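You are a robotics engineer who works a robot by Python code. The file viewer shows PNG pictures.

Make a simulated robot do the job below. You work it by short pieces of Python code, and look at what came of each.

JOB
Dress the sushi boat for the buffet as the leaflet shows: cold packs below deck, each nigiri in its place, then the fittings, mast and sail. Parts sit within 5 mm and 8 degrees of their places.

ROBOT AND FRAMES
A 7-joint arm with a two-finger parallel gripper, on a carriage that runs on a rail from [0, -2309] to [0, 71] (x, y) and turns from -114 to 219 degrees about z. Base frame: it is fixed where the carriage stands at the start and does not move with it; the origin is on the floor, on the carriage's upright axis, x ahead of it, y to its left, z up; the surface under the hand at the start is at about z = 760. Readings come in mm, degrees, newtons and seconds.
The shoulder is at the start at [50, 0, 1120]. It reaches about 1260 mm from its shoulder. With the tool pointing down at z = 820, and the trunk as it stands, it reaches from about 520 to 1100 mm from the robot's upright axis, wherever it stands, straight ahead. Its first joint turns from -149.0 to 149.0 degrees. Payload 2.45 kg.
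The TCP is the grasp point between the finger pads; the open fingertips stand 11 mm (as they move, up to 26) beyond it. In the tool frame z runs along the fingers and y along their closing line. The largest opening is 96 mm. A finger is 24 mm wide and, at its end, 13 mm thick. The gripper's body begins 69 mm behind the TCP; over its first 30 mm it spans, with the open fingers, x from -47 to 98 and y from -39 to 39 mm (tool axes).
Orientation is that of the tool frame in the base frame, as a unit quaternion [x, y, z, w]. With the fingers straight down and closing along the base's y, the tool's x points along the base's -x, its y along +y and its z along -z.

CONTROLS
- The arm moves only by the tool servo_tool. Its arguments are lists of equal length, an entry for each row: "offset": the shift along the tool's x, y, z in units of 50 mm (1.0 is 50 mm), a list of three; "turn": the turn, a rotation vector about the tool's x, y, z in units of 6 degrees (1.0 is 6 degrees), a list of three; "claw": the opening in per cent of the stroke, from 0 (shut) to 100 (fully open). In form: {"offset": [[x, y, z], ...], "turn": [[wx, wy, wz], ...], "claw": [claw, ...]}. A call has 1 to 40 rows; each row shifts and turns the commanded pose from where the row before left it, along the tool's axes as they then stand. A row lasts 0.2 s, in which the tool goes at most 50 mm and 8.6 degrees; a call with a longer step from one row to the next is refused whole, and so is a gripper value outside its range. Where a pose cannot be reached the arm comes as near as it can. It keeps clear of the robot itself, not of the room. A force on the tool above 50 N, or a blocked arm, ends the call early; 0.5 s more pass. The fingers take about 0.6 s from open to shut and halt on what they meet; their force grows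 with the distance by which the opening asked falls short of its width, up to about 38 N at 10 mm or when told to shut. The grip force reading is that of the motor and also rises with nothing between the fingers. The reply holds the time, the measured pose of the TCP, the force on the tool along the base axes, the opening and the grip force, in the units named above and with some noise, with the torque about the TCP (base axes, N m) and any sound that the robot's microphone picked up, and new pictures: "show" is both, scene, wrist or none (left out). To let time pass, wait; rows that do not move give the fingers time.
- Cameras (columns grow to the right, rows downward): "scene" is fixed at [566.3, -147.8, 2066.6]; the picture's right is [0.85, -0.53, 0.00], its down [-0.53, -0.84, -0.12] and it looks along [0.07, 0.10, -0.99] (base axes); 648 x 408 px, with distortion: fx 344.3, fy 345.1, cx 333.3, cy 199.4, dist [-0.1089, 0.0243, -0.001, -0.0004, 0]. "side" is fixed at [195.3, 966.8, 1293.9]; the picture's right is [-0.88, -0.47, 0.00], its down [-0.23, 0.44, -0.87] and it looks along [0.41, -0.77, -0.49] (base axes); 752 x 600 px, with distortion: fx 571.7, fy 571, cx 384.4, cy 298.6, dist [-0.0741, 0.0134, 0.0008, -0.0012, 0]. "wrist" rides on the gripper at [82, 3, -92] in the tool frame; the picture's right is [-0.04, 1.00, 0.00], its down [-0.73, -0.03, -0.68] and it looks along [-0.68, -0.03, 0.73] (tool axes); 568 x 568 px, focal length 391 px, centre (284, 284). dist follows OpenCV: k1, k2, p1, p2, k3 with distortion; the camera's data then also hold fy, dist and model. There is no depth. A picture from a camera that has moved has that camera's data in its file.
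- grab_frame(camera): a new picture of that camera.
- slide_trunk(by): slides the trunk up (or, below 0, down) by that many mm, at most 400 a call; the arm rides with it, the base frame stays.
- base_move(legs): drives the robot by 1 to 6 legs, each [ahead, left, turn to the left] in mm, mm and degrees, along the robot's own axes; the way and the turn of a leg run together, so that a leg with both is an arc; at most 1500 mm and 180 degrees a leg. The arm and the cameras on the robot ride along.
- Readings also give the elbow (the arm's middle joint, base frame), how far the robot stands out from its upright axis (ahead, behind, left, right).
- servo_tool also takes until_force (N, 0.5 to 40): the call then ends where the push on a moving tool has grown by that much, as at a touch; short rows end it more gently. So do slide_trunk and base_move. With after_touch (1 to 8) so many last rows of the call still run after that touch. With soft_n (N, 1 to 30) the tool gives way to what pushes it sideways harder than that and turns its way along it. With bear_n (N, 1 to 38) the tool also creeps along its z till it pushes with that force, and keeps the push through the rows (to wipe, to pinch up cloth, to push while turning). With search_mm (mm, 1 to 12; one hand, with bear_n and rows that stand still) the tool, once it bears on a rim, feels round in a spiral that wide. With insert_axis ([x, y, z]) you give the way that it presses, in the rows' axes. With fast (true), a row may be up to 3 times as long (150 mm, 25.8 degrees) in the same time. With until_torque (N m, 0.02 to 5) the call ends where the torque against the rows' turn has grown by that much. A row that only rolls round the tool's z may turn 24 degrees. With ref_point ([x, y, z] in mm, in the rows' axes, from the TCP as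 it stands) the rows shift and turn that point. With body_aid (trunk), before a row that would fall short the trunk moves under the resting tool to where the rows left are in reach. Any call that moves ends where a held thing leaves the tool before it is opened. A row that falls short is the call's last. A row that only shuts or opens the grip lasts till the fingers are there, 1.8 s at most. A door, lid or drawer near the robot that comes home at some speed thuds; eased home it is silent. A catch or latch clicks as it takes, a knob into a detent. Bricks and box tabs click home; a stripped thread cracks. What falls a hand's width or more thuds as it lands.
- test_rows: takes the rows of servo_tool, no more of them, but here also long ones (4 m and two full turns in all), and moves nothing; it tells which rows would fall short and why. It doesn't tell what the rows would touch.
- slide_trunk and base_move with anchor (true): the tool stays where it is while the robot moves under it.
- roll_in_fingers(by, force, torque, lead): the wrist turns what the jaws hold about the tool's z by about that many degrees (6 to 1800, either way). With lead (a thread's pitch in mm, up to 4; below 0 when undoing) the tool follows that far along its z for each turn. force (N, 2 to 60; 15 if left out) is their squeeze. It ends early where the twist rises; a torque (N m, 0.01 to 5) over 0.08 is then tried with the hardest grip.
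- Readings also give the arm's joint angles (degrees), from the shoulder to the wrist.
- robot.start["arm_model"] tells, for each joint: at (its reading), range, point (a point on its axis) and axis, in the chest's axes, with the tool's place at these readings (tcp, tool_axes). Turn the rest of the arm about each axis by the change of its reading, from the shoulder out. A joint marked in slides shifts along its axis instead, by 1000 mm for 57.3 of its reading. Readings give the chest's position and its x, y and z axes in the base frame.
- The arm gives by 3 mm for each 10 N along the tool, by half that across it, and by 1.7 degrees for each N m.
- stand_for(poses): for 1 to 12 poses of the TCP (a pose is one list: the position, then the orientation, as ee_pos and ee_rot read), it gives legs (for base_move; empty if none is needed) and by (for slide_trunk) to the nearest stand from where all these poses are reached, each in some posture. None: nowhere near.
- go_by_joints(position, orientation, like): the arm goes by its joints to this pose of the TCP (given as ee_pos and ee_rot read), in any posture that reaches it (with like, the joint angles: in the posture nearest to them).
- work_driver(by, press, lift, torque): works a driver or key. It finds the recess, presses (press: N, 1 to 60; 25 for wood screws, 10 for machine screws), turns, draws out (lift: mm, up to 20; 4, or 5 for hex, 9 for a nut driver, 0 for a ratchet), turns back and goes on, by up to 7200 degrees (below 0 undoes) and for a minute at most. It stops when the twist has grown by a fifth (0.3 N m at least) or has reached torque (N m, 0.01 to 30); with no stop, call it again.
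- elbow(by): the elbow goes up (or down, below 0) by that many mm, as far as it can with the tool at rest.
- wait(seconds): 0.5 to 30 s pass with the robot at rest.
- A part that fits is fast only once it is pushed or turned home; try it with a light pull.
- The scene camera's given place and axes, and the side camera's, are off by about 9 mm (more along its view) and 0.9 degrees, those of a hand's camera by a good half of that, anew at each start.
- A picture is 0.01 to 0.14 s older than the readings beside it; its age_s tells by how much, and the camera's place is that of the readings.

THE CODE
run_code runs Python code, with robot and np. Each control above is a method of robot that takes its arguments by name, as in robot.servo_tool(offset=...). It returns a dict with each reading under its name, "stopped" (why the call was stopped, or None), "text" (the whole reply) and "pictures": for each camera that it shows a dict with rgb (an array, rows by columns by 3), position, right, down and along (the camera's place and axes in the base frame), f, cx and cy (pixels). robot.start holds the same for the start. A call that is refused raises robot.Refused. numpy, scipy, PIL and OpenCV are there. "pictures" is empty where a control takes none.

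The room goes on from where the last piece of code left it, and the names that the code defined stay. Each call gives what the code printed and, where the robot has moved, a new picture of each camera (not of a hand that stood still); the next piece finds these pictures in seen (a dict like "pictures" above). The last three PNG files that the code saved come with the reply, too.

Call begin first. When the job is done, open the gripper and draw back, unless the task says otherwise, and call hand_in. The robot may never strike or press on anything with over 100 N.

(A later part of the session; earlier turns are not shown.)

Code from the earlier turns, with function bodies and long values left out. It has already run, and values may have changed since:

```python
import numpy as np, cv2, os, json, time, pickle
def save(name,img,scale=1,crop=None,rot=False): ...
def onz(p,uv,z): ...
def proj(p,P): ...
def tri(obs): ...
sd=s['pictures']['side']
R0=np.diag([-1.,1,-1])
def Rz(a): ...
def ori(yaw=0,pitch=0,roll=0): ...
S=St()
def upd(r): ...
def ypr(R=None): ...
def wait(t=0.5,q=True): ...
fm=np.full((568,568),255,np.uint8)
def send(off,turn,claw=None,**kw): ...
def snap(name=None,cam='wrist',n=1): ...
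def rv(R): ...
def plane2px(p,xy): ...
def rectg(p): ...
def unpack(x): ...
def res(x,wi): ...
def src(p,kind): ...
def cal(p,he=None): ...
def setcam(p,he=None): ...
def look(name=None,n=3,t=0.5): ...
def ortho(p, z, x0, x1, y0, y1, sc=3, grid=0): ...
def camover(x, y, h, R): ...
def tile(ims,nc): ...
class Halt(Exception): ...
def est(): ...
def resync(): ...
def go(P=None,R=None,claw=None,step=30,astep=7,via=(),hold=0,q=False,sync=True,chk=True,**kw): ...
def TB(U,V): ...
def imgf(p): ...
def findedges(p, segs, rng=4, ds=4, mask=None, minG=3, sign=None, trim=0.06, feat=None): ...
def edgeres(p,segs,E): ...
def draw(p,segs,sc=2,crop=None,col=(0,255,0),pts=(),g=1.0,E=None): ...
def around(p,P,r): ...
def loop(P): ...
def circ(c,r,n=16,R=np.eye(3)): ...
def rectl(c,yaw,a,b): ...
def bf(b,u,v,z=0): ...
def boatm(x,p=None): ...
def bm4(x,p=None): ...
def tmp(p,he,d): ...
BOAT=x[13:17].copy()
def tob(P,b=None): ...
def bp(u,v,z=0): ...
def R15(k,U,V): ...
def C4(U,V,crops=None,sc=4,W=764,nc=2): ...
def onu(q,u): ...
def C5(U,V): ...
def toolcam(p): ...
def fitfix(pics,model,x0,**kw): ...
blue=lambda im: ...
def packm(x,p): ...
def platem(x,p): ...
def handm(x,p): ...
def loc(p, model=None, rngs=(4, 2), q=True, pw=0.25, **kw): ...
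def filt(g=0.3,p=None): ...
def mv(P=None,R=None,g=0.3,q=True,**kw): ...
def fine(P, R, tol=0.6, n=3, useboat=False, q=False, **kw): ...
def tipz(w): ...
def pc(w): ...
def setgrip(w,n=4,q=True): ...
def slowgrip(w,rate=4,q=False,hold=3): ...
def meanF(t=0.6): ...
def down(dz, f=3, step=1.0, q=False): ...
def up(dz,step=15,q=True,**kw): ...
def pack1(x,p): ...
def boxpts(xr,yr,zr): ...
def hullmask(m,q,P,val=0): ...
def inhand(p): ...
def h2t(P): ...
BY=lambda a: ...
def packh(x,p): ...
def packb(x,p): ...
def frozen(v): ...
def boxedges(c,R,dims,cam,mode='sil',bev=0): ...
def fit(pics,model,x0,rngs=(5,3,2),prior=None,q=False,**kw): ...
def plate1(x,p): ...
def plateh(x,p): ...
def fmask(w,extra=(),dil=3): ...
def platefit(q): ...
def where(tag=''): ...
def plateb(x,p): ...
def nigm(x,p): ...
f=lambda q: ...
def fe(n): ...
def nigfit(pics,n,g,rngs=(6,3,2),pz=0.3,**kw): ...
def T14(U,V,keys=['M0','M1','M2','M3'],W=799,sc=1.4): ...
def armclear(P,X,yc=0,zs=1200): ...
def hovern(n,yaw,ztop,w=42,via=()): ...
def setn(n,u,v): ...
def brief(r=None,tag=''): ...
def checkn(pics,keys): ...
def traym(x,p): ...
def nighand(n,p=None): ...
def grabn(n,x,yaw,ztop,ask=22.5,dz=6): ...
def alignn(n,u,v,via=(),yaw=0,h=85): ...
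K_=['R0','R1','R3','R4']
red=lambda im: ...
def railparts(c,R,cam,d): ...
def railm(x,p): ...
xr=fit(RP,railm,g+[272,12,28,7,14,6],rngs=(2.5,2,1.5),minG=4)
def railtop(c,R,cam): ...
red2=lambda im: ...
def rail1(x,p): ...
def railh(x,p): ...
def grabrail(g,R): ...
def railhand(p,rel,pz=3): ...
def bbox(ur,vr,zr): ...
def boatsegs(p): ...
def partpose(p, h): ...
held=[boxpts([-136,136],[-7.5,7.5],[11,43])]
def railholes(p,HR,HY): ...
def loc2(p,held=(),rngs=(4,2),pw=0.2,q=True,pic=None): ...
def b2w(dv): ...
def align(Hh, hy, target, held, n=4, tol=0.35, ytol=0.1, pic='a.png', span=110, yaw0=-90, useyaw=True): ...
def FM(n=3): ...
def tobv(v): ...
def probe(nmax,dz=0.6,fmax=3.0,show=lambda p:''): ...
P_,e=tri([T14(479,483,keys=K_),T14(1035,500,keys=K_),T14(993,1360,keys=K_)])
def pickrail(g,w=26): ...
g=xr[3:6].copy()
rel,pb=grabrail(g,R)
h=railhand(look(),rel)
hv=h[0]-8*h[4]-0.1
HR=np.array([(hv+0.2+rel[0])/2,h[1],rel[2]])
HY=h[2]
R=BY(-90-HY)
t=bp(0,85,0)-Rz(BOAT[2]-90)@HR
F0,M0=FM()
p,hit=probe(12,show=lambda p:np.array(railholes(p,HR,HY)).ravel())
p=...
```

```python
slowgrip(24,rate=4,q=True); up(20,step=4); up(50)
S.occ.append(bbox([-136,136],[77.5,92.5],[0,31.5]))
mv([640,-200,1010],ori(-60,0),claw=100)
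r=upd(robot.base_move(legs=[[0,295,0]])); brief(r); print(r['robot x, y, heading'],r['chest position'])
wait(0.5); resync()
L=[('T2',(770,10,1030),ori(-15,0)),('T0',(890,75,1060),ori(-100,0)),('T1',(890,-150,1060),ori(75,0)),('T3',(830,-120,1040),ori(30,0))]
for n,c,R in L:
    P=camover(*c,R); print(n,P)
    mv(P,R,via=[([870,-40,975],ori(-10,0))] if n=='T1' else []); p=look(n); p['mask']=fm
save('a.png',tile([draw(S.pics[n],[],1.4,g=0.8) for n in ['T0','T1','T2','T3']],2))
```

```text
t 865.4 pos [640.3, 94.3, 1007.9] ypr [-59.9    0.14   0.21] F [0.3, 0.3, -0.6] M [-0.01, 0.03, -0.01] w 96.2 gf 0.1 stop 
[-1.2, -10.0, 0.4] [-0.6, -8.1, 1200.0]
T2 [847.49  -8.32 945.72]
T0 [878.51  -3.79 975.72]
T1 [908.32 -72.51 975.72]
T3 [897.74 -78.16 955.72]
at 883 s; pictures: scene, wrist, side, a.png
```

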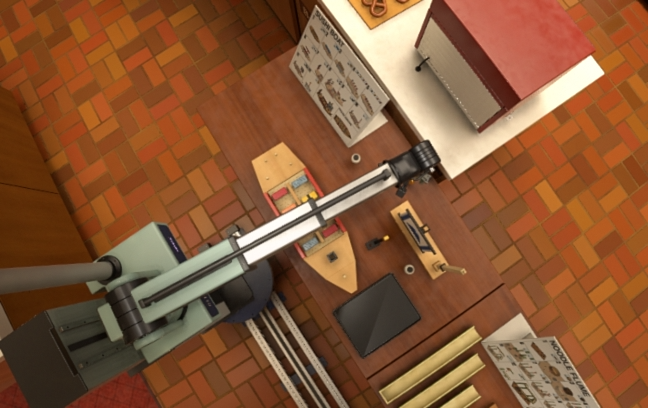

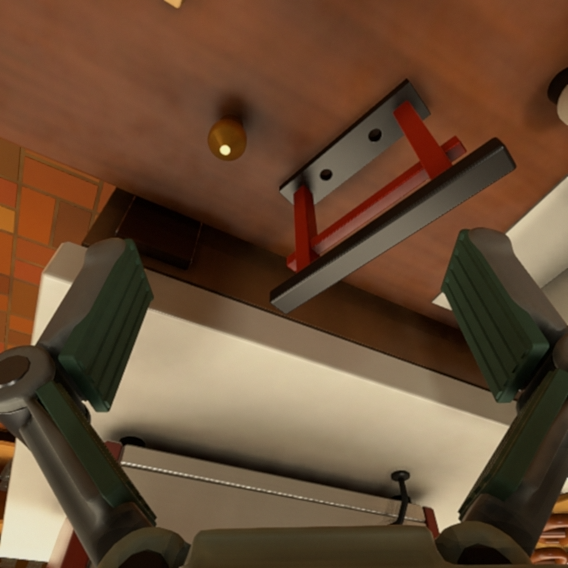

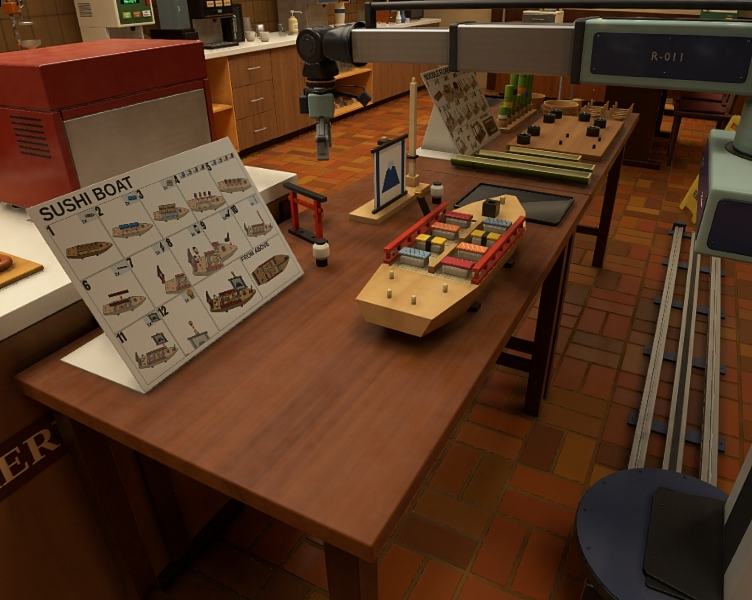

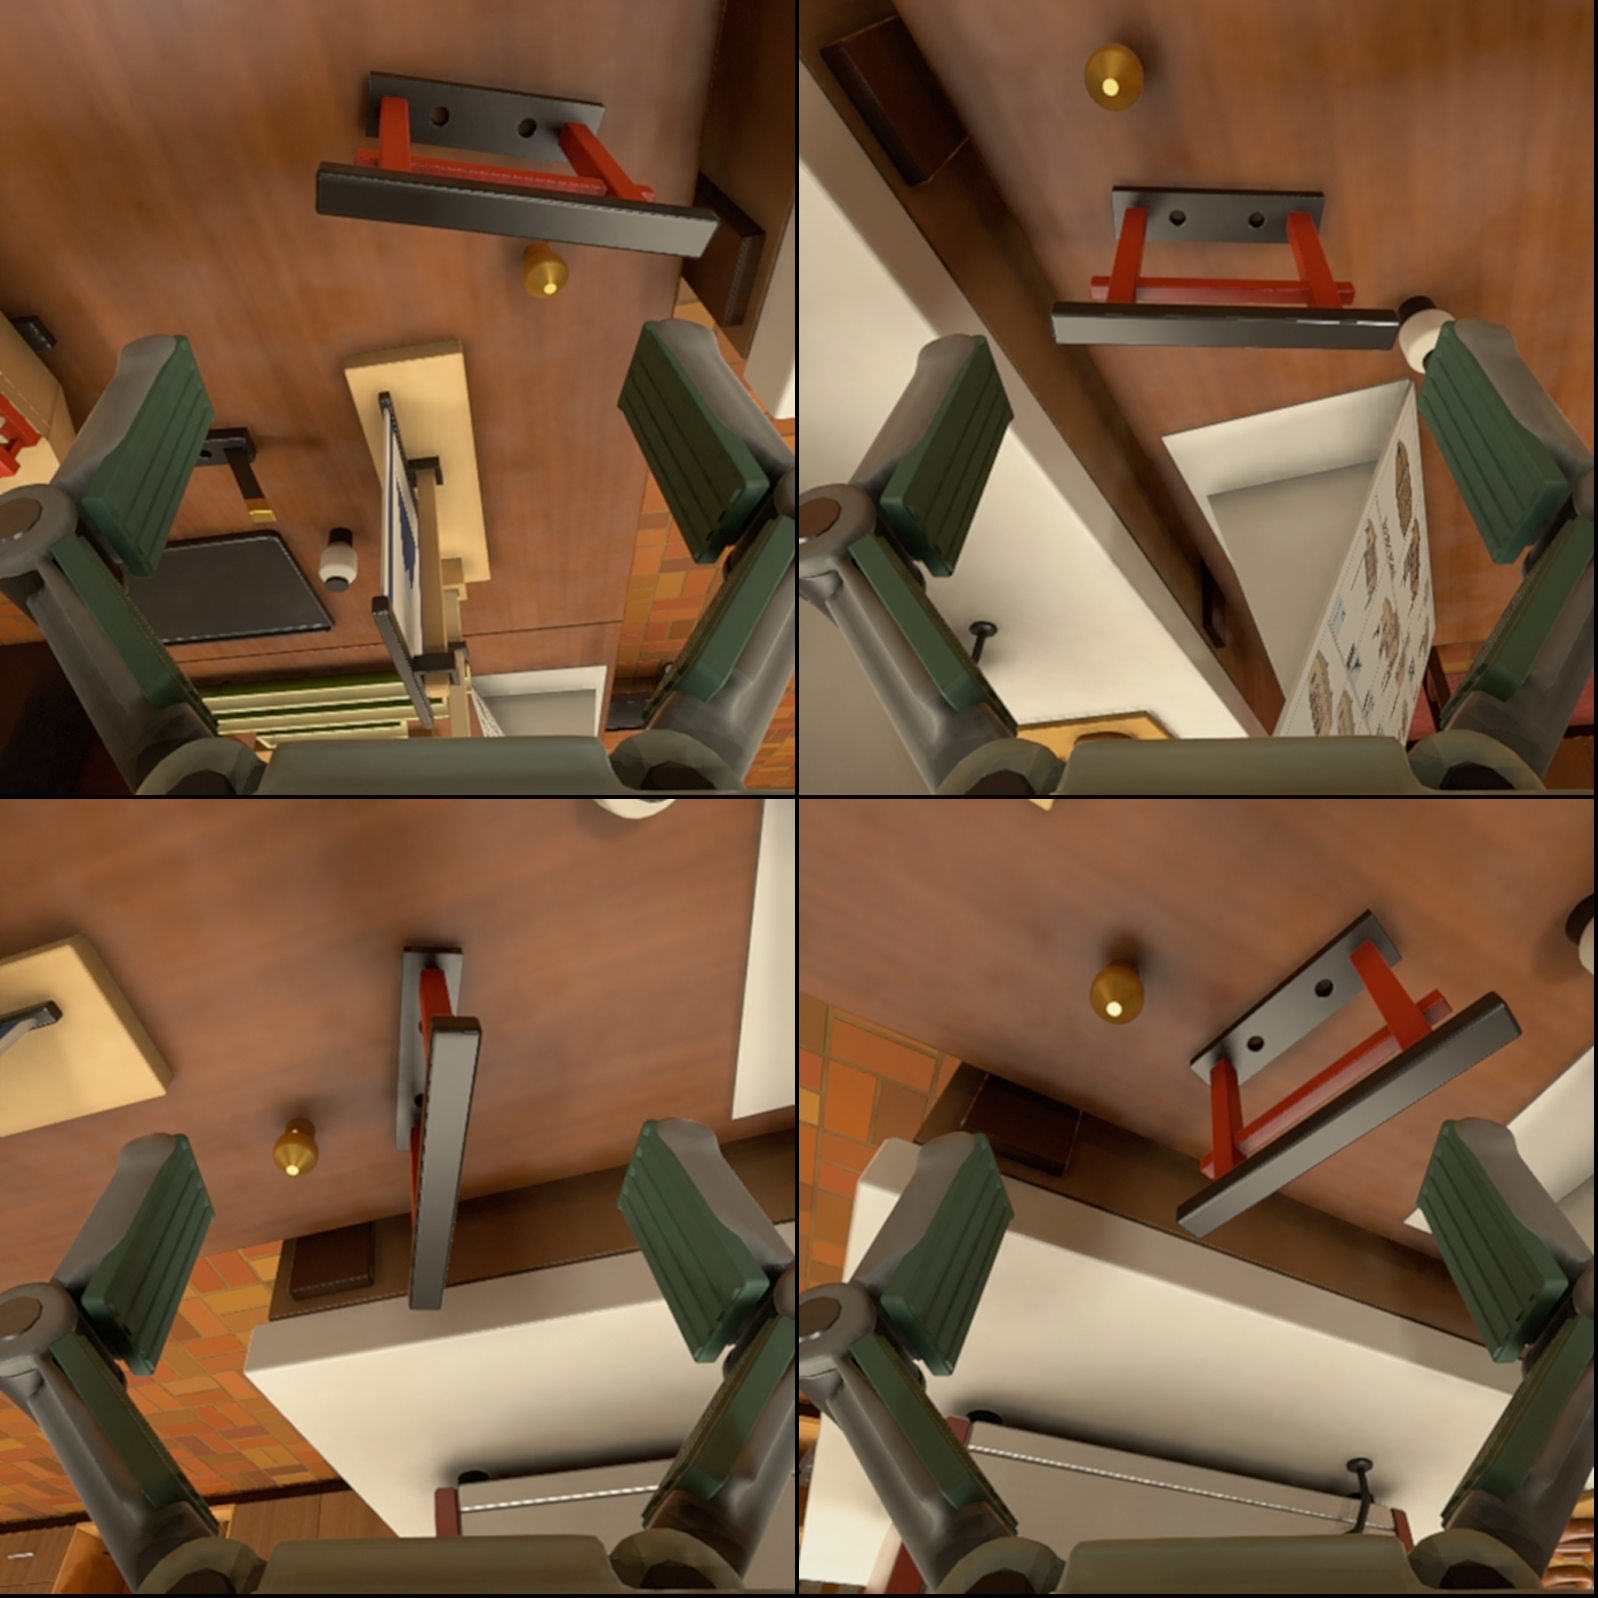

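```python
KT=['T0','T1','T2','T3']; D={}
for n,l in {'h1':[(440,116),(1256,219),(1324,988)],'h2':[(527,128),(1177,218),(1255,1043)],'t1':[(317,195),(1393,335),(454,1033),(1514,1019)],'t2':[(709,240),(1055,331),(425,1308),(1188,1229)],'fin':[(549,288),(1110,87),(292,1170),(1114,1009)],'f1':[(367,105),(1322,219),(433,953)]}.items():
    P,e=tri([T14(*q,keys=KT) for q in l]); print(n,P,np.abs(e).max()); D[n]=P
FIN=D['fin']
TP=[S.pics[k] for k in KT]
c=(D['h1']+D['h2'])/2; a=np.degrees(np.arctan2(*(D['t2']-D['t1'])[1::-1])); print(c,a,np.linalg.norm(D['h1']-D['h2']),(D['t1']+D['t2'])/2,np.linalg.norm(D['t1']-D['t2']))
def toriiparts(c,R,cam,d,foot=True):
    Lt,wt,H,ht,Lf,wf,hf=d
    sg=boxedges(c+R@[0,0,H-ht/2],R,[Lt,wt,ht],cam,bev=1)
    if foot: sg+=boxedges(c+R@[0,0,hf/2],R,[Lf,wf,hf],cam,bev=.3)
    return sg
def toriim(x,p): return toriiparts(np.array([x[0],x[1],760.]),Rz(x[2]),p['position'],x[3:10])
gray=lambda im:60*(np.log(im[...,0]+10)-np.log(im[...,2]+10))
xt=fit(TP,toriim,[c[0],c[1],a,140,15,D['t1'][2]-760,10,116,30,6],rngs=(4,2.5,2),minG=3,feat=gray,ds=3)
ims=[draw(p,toriim(xt,p),3,around(p,np.r_[xt[:2],830],130),g=.7) for p in TP]; save('a.png',tile(ims,2))
```

```text
h1 [895.89 -10.67 768.92] 0.8277089326564351
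h2 [937.4  -24.71 769.24] 1.2537738105428673
t1 [849.57   4.3  875.63] 2.6349971334776683
t2 [982.98 -40.06 875.08] 2.913381698430868
fin [ 941.39 -100.88  798.1 ] 1.6935653302802578
f1 [861.5    0.88 768.24] 0.465073465236685
[916.65 -17.69 769.08] -18.392064146123936 43.82000285806345 [916.28 -17.88 875.35] 140.59418313223165
fit [916.57 -17.89 -18.66 141.33  13.06 116.46  11.65 113.95  24.85  12.22] n [175, 174, 107, 180] med 0.46 rms 0.88
at 883 s; pictures: a.png
```

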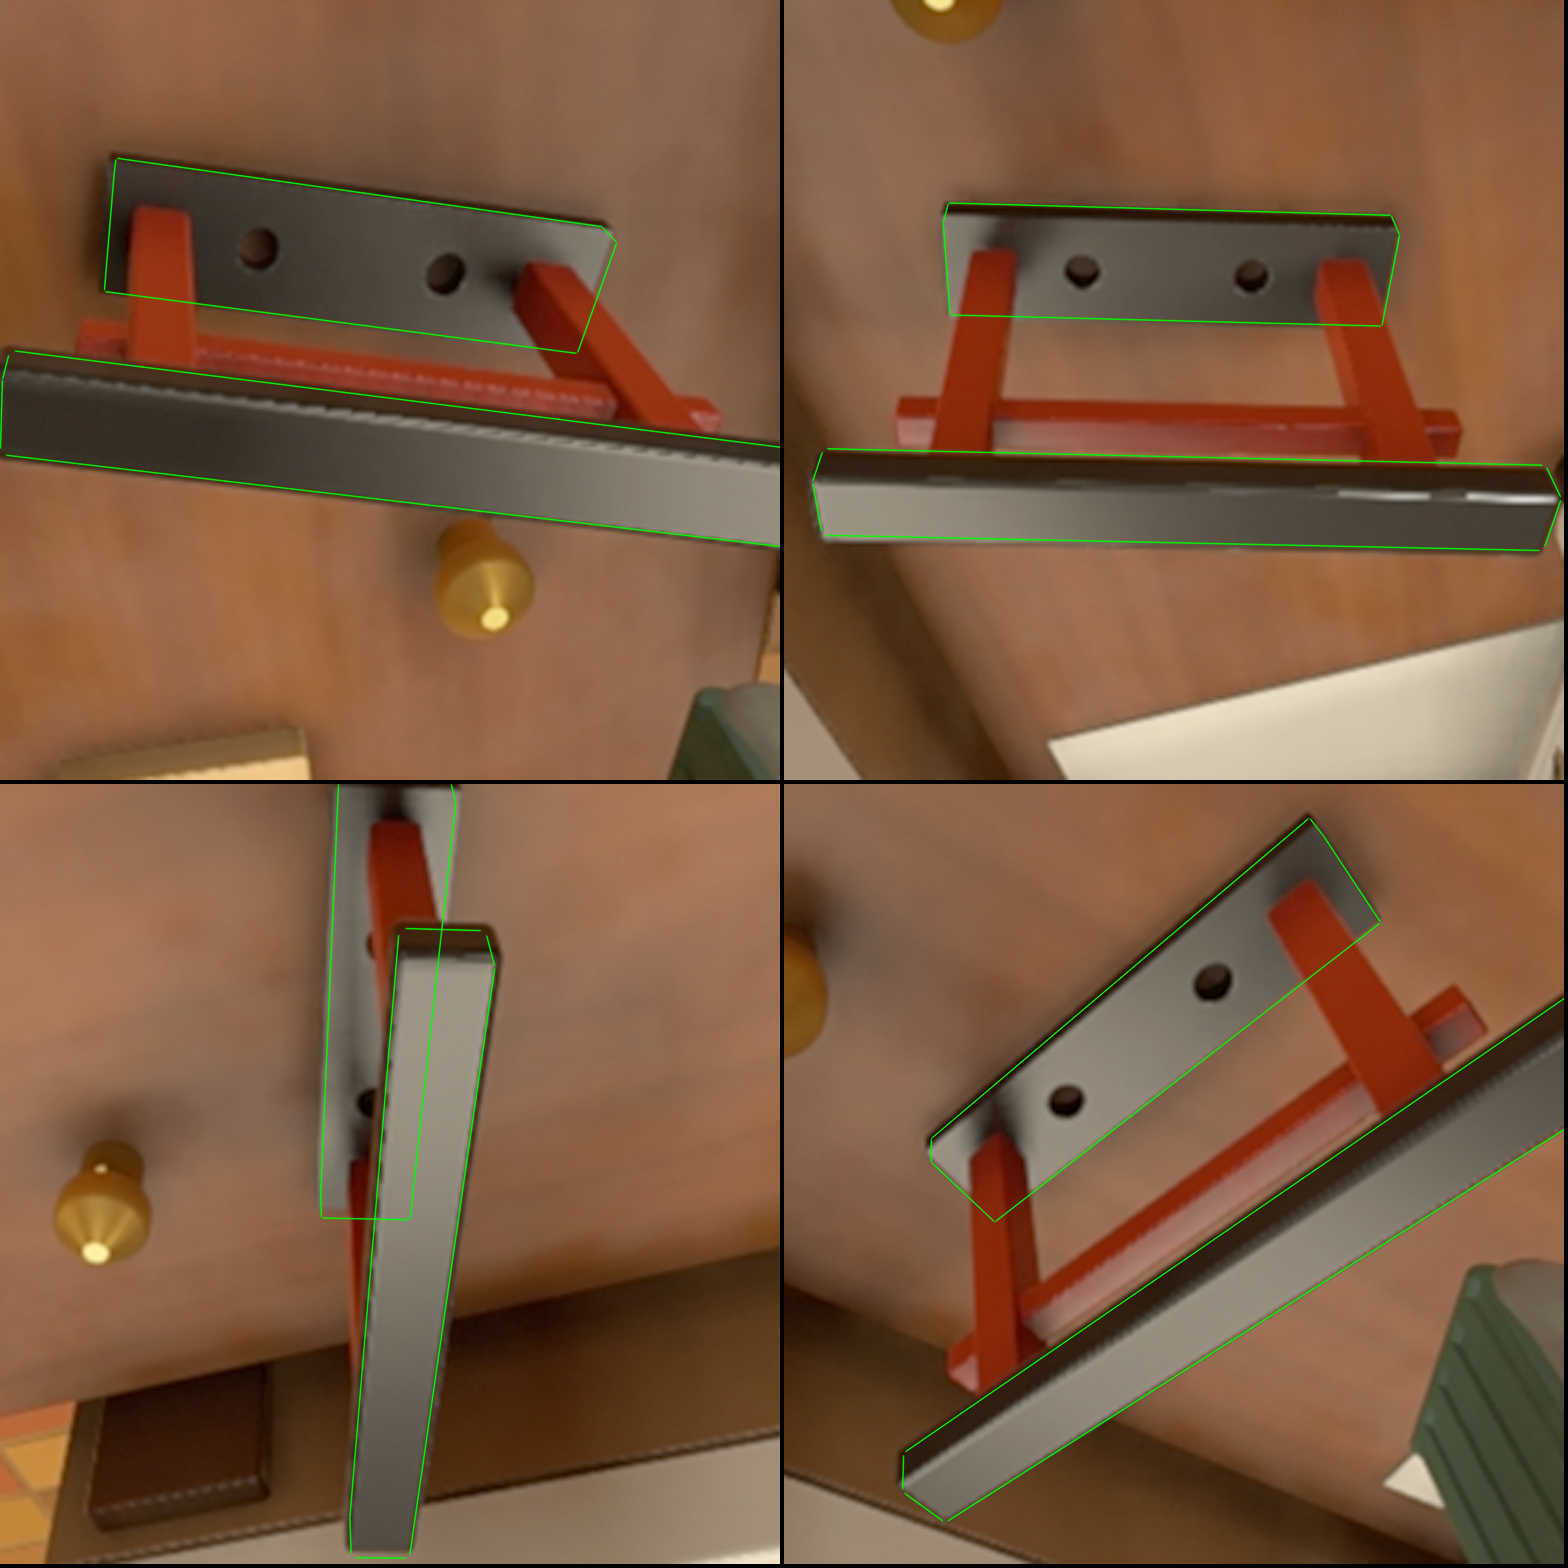

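```python
TD=[142,14,115.7,11,116,28,8]
g=np.array([916.6,-17.8,-18.6]); R=ori(g[2],0); P=np.array([g[0],g[1],882.])
mv(P+[0,0,75],R,claw=pc(32)); p=fine(P+[0,0,35],R,n=2,step=12); p['mask']=fmask(32,dil=1)
def tor1(x,p): return toriiparts(np.array([x[0],x[1],760.]),Rz(x[2]),p['position'],TD,foot=False)
x=fit([p],tor1,g,minG=3,rngs=(4,2),ds=3); save('a.png',draw(p,toriiparts(np.array([x[0],x[1],760.]),Rz(x[2]),p['position'],TD),2,E=S.Es[0],g=.7))
```

```text
fine err [ 0.44 -0.16  1.8 ] [ 0.34 -0.03 -0.1 ] tries 2
fit [917.42 -18.42 -18.35] n [94] med 0.83 rms 1.0
at 889 s; pictures: scene, wrist, side, a.png
```

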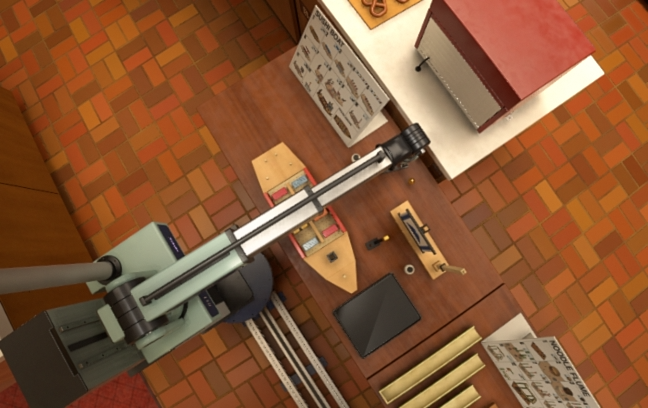

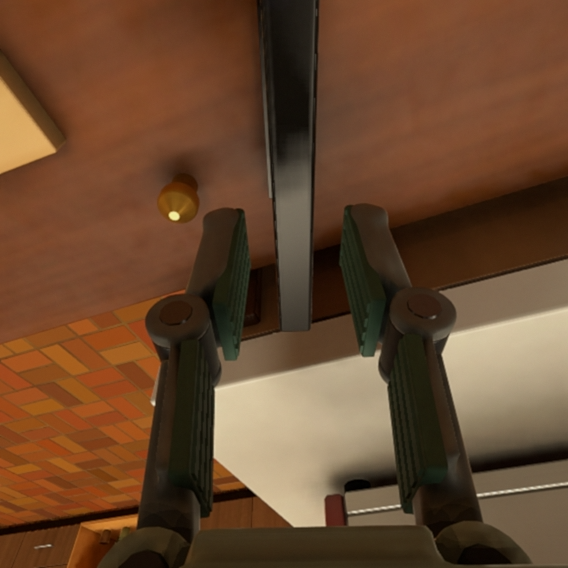

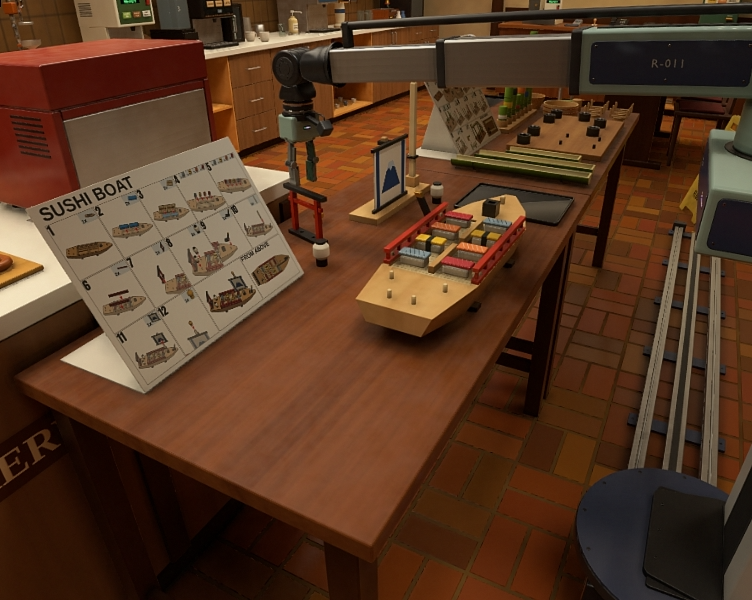

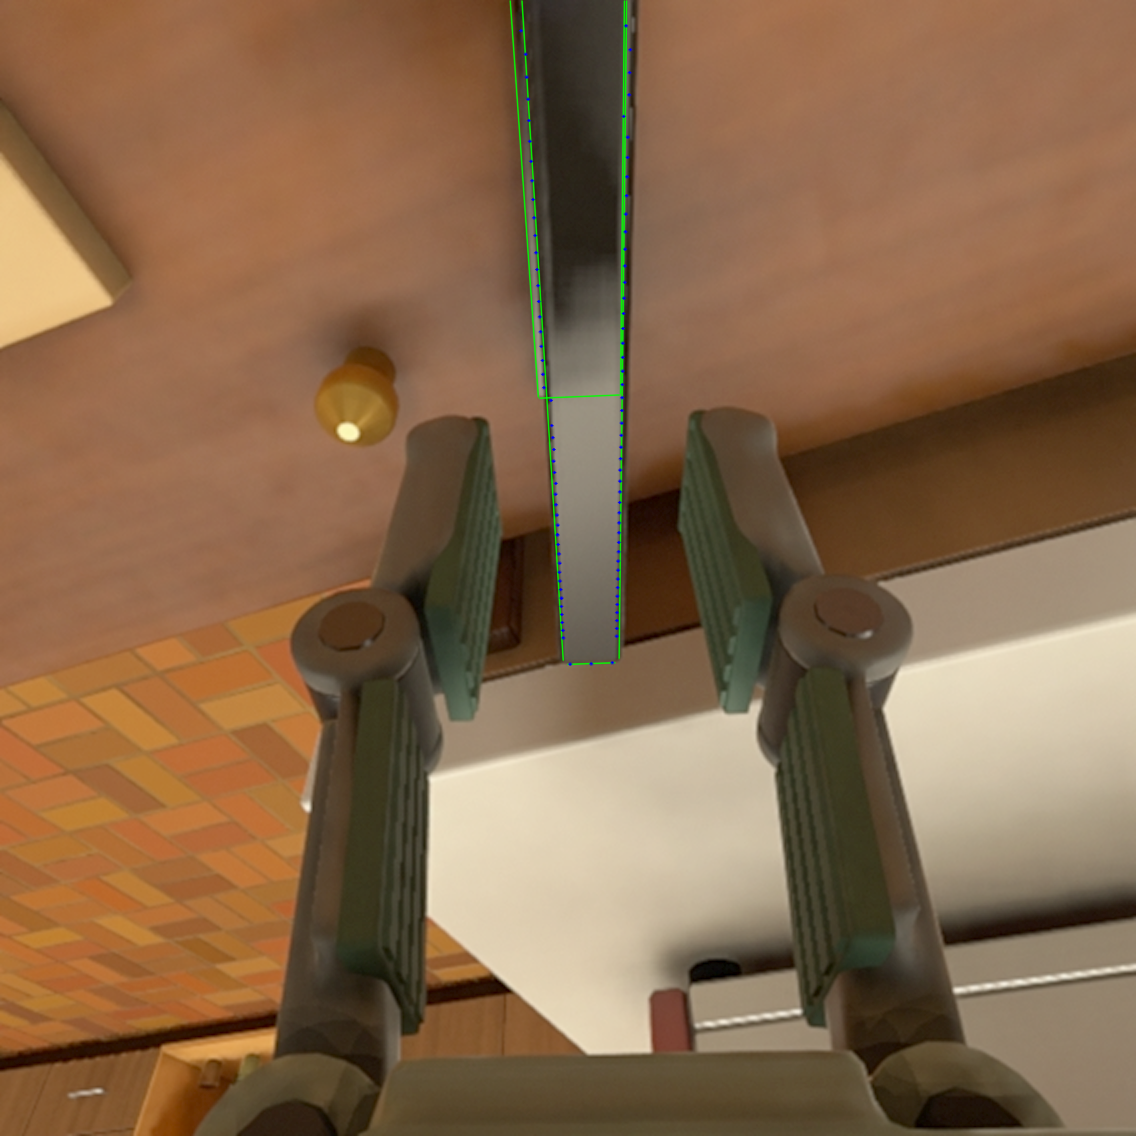

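```python
P=np.array([916.8,-17.9,882.]); mv(P+[0,0,10],R,step=8); pa=fine(P,R,n=2,step=4,tol=0.7)
slowgrip(21,rate=6,hold=1,q=True); slowgrip(0,rate=1.5); pb=look('tor_g')
def relpose(p,Pw): return (np.array(Pw)-p['T'])@p['TR']@R0.T
relT=(relpose(pa,np.r_[g[:2],760])+relpose(pb,np.r_[g[:2],760]))/2; print(relT,ypr(pb['TR']),meanF())
up(8,step=2); pc_=look('tor_l'); print(meanF()); up(40); pd=look('tor_l2')
save('a.png',tile([draw(q_,[],2,(200,0,400,420),g=.7) for q_ in (pa,pb,pc_,pd)],4))
```

```text
fine err [-0.96 -0.7   1.25] [ 0.3  -0.08 -0.04] tries 2
 t 899.6 pos [915.9, -19.3, 883.2] ypr [-18.64  -0.08  -0.24] F [-0.3, -0.7, -1.0] M [-0.03, 0.0, -0.01] w 15.4 gf 37.8 stop 
    > mean force: [-0.13, 0.04, -0.05]
[   0.46    1.26 -123.  ] [-18.63  -0.17  -0.2 ] [ 0.09 -0.1  -0.2 ]
[-0.29  0.46 -0.39]
at 905 s; pictures: scene, wrist, side, a.png
```

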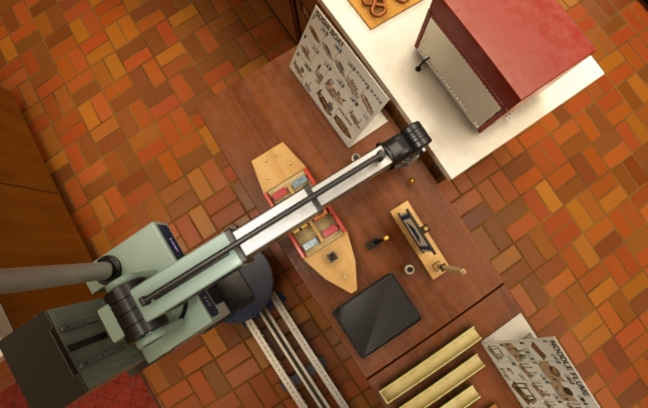

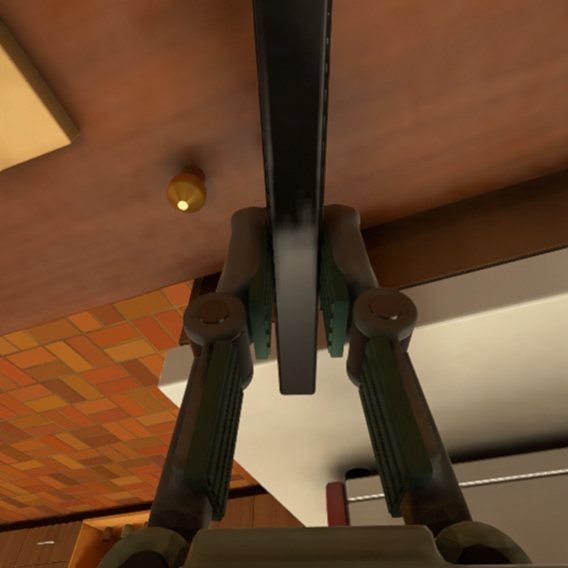

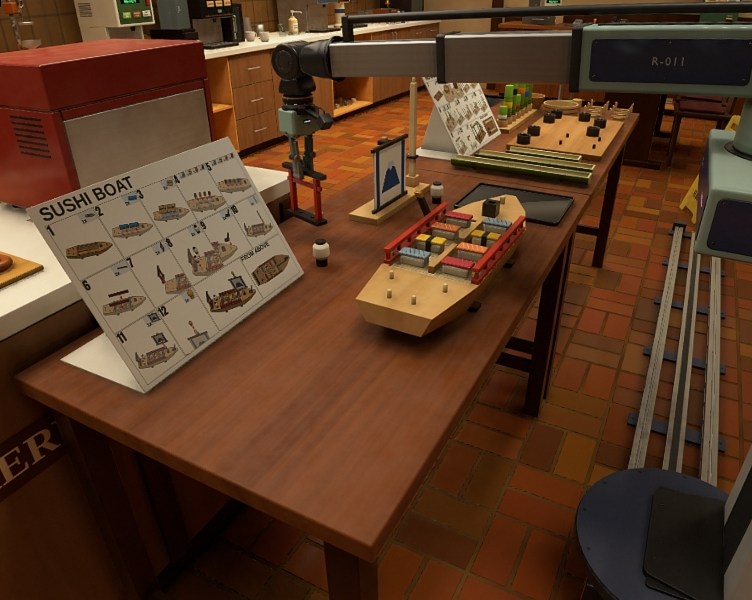

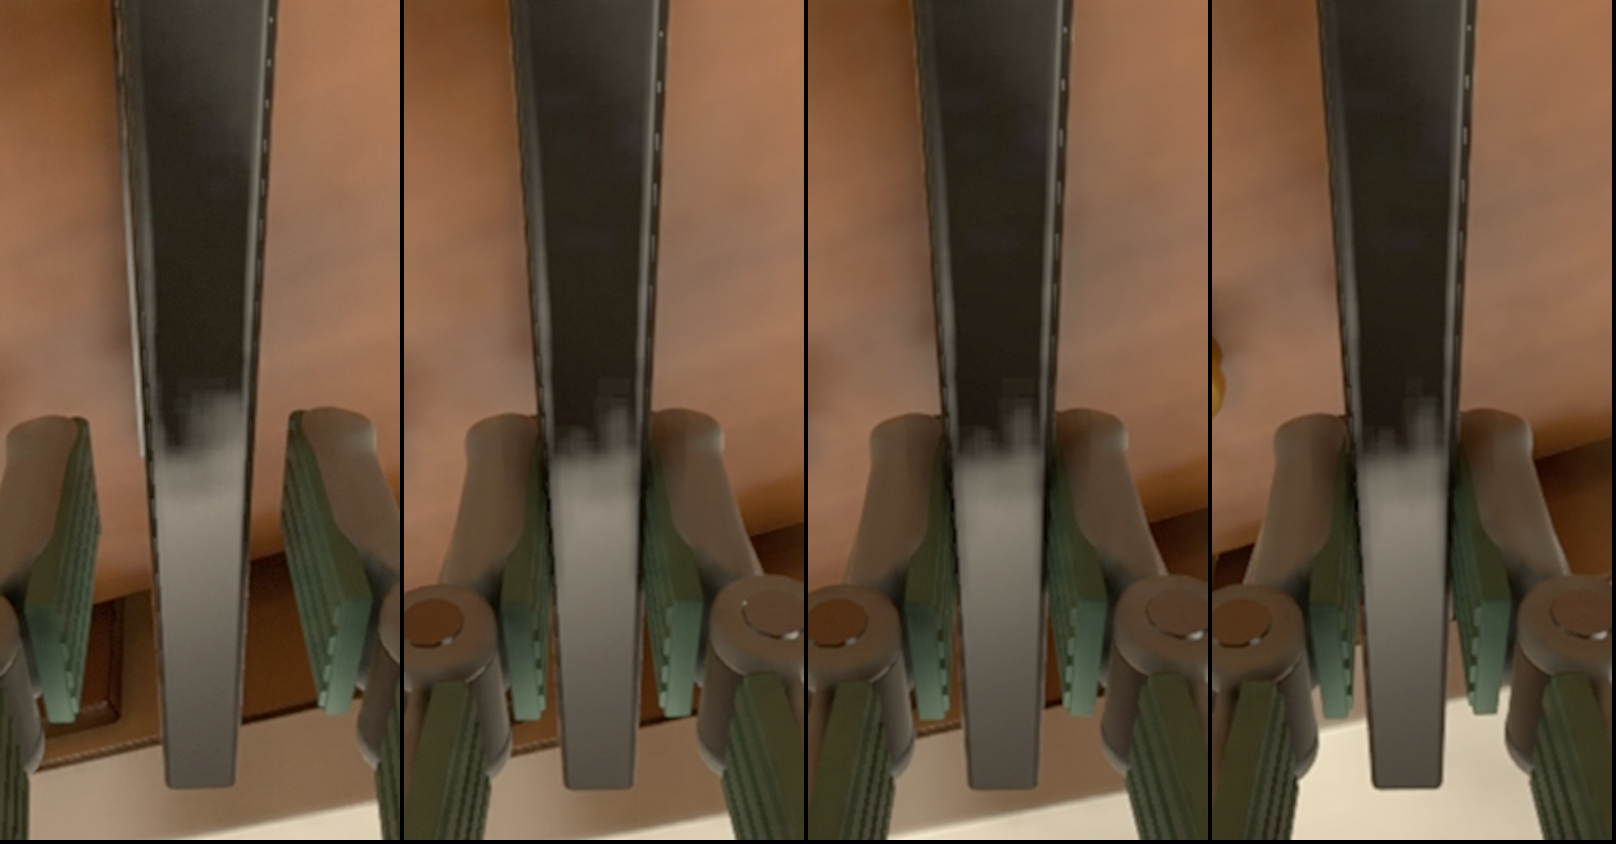

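```python
TD=[142,15.6,115.7,11,116,29,8]
def torh(x,p): return toriiparts(np.array([x[0],x[1],x[3]]),Rz(x[2]),p['position'],TD,foot=False)
q=inhand(pd); q['mask']=np.full((568,568),255,np.uint8); q['mask'][200:365]=0
h=fit([q],torh,[relT[0],0,0,relT[2]],minG=3,rngs=(4,2),ds=3,prior=[0.05,0,0,30],feat=gray)
HT=np.array([relT[0],0.2,relT[2]]); HYT=h[2]
heldT=[boxpts([-72,72],[-9,9],[6,19]),boxpts([-59,59],[-16,16],[110,124])]
R=BY(0-HYT); t=bp(-240,0,0)-Rz(BOAT[2])@HT
mv([880,0,1010],S.cR); mv(t+[0,0,55],R,via=[([680,130,1010],R)])
mv(t+[0,0,26],R,step=10); mv(t+[0,0,18],R,step=4)
held=heldT
p=align(HT,HYT,np.array([-240,0,16.5]),held,n=5,ytol=0.4,yaw0=0)
save('b.png',snap(cam='side',n=3)['rgb'],6,(340,180,490,340))
```

```text
fit [   0.03   -0.09   -0.09 -123.  ] n [38] med 0.6 rms 0.93
 err [ 1.04 -1.19  3.18] yaw 0.23 tilt [ 0.24 -0.22] d [-0.66 -0.07  1.71] 88
 err [-0.25 -1.59  1.15] yaw -0.21 tilt [-0.23  0.15] d [-0.64  0.37  1.23] 82
 err [-0.25  0.51  0.  ] yaw 0.17 tilt [ 0.12 -0.07] d [-1.84  0.19  1.36] 79
 err [-0.26  0.49  0.02] yaw 0.17 tilt [ 0.12 -0.07] d [-1.82  0.2   1.38] 79
 err [ 0.74 -0.24 -0.  ] yaw -0.37 tilt [ 0.13 -0.12] d [-1.38  0.53  1.29] 75
 err [-0.17  0.41 -0.25] yaw 0.13 tilt [ 0.1  -0.18] d [-1.69  0.53  0.76] 79
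at 919 s; pictures: scene, wrist, side, a.png, b.png
```

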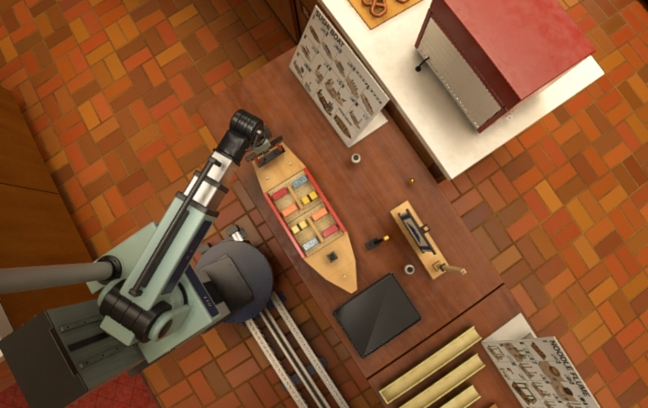

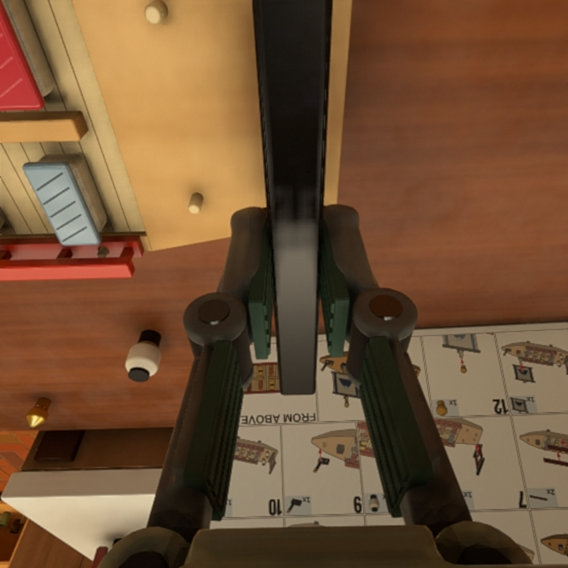

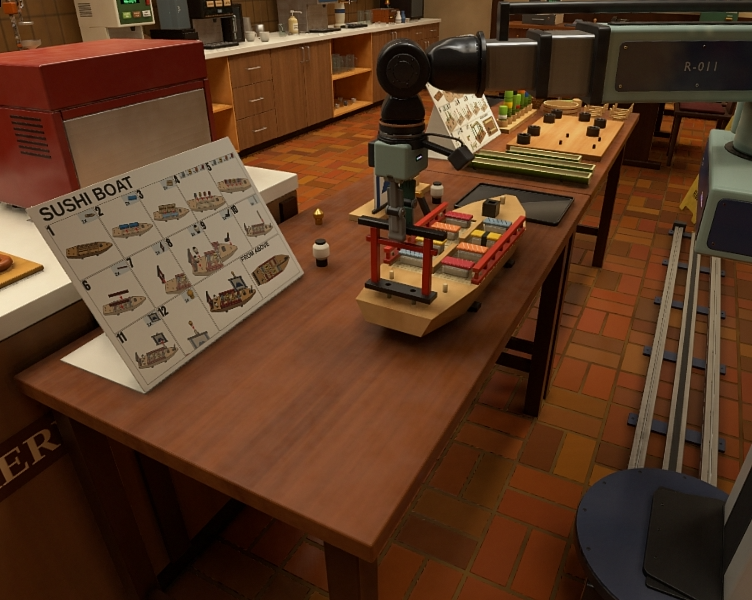

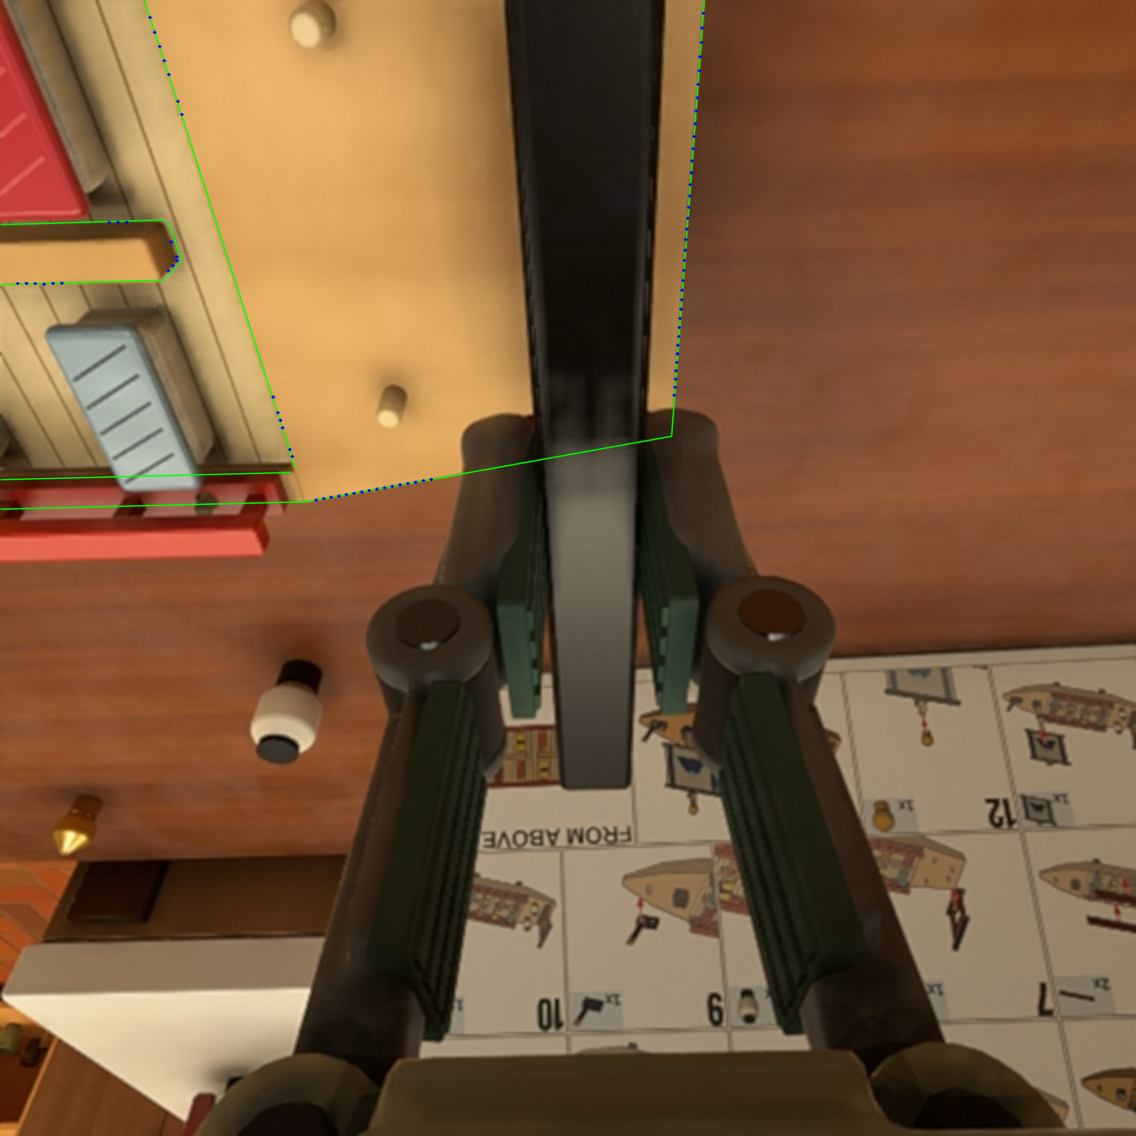

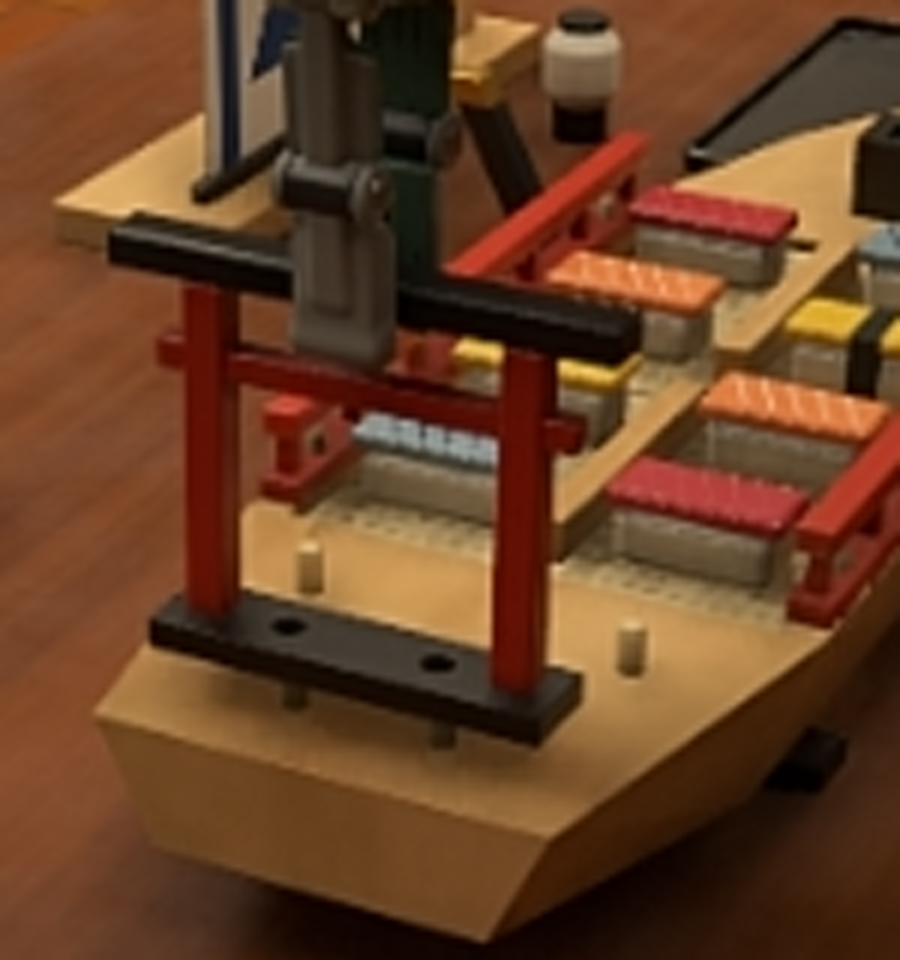

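```python
p0=look(n=3); p=loc2(p0,held,q=False)
for uv,nm in [((310,28),(-180,-50)),((388,415),(-180,50))]:
    uv=((uv[0]+.5)/2-.5,(uv[1]+.5)/2-.5); print(nm,'raw',tob(onz(p0,uv,BOAT[3]+11.5)),'loc',tob(onz(p,uv,BOAT[3]+11.5)))
print('foot raw',partpose(p0,HT),'loc',partpose(p,HT))
for v in(22,-22): print(6*(proj(sd,bp(-240,v,24.5))-proj(sd,bp(-240,v,1))),'per mm v',6*(proj(sd,bp(-240,v+1,24.5))-proj(sd,bp(-240,v,24.5))),'per mm u',6*(proj(sd,bp(-239,v,24.5))-proj(sd,bp(-240,v,24.5))))
save('a.png',tile([draw(q_,circ(bp(-180,v,0),4)+circ(bp(-180,v,11.5),3.2),10,around(q_,bp(-180,v,6),20)) for q_ in(p0,p) for v in(-50,50)],4))
```

```text
loc d [-1.59  0.56  0.58  0.12  0.06  0.33] n 78 med 0.11
(-180, -50) raw [-179.93  -49.     11.5 ] loc [-180.3  -50.5   11.5]
(-180, 50) raw [-179.01   51.29   11.5 ] loc [-179.45   50.05   11.5 ]
foot raw [-239.63    2.14   15.49] loc [-240.19    0.52   16.07]
[  0.37 -76.11] per mm v [-3.29 -0.87] per mm u [ 1.78 -1.57]
[  2.26 -77.14] per mm v [-3.43 -0.9 ] per mm u [ 1.69 -1.64]
at 919 s; pictures: scene, wrist, side, a.png
```

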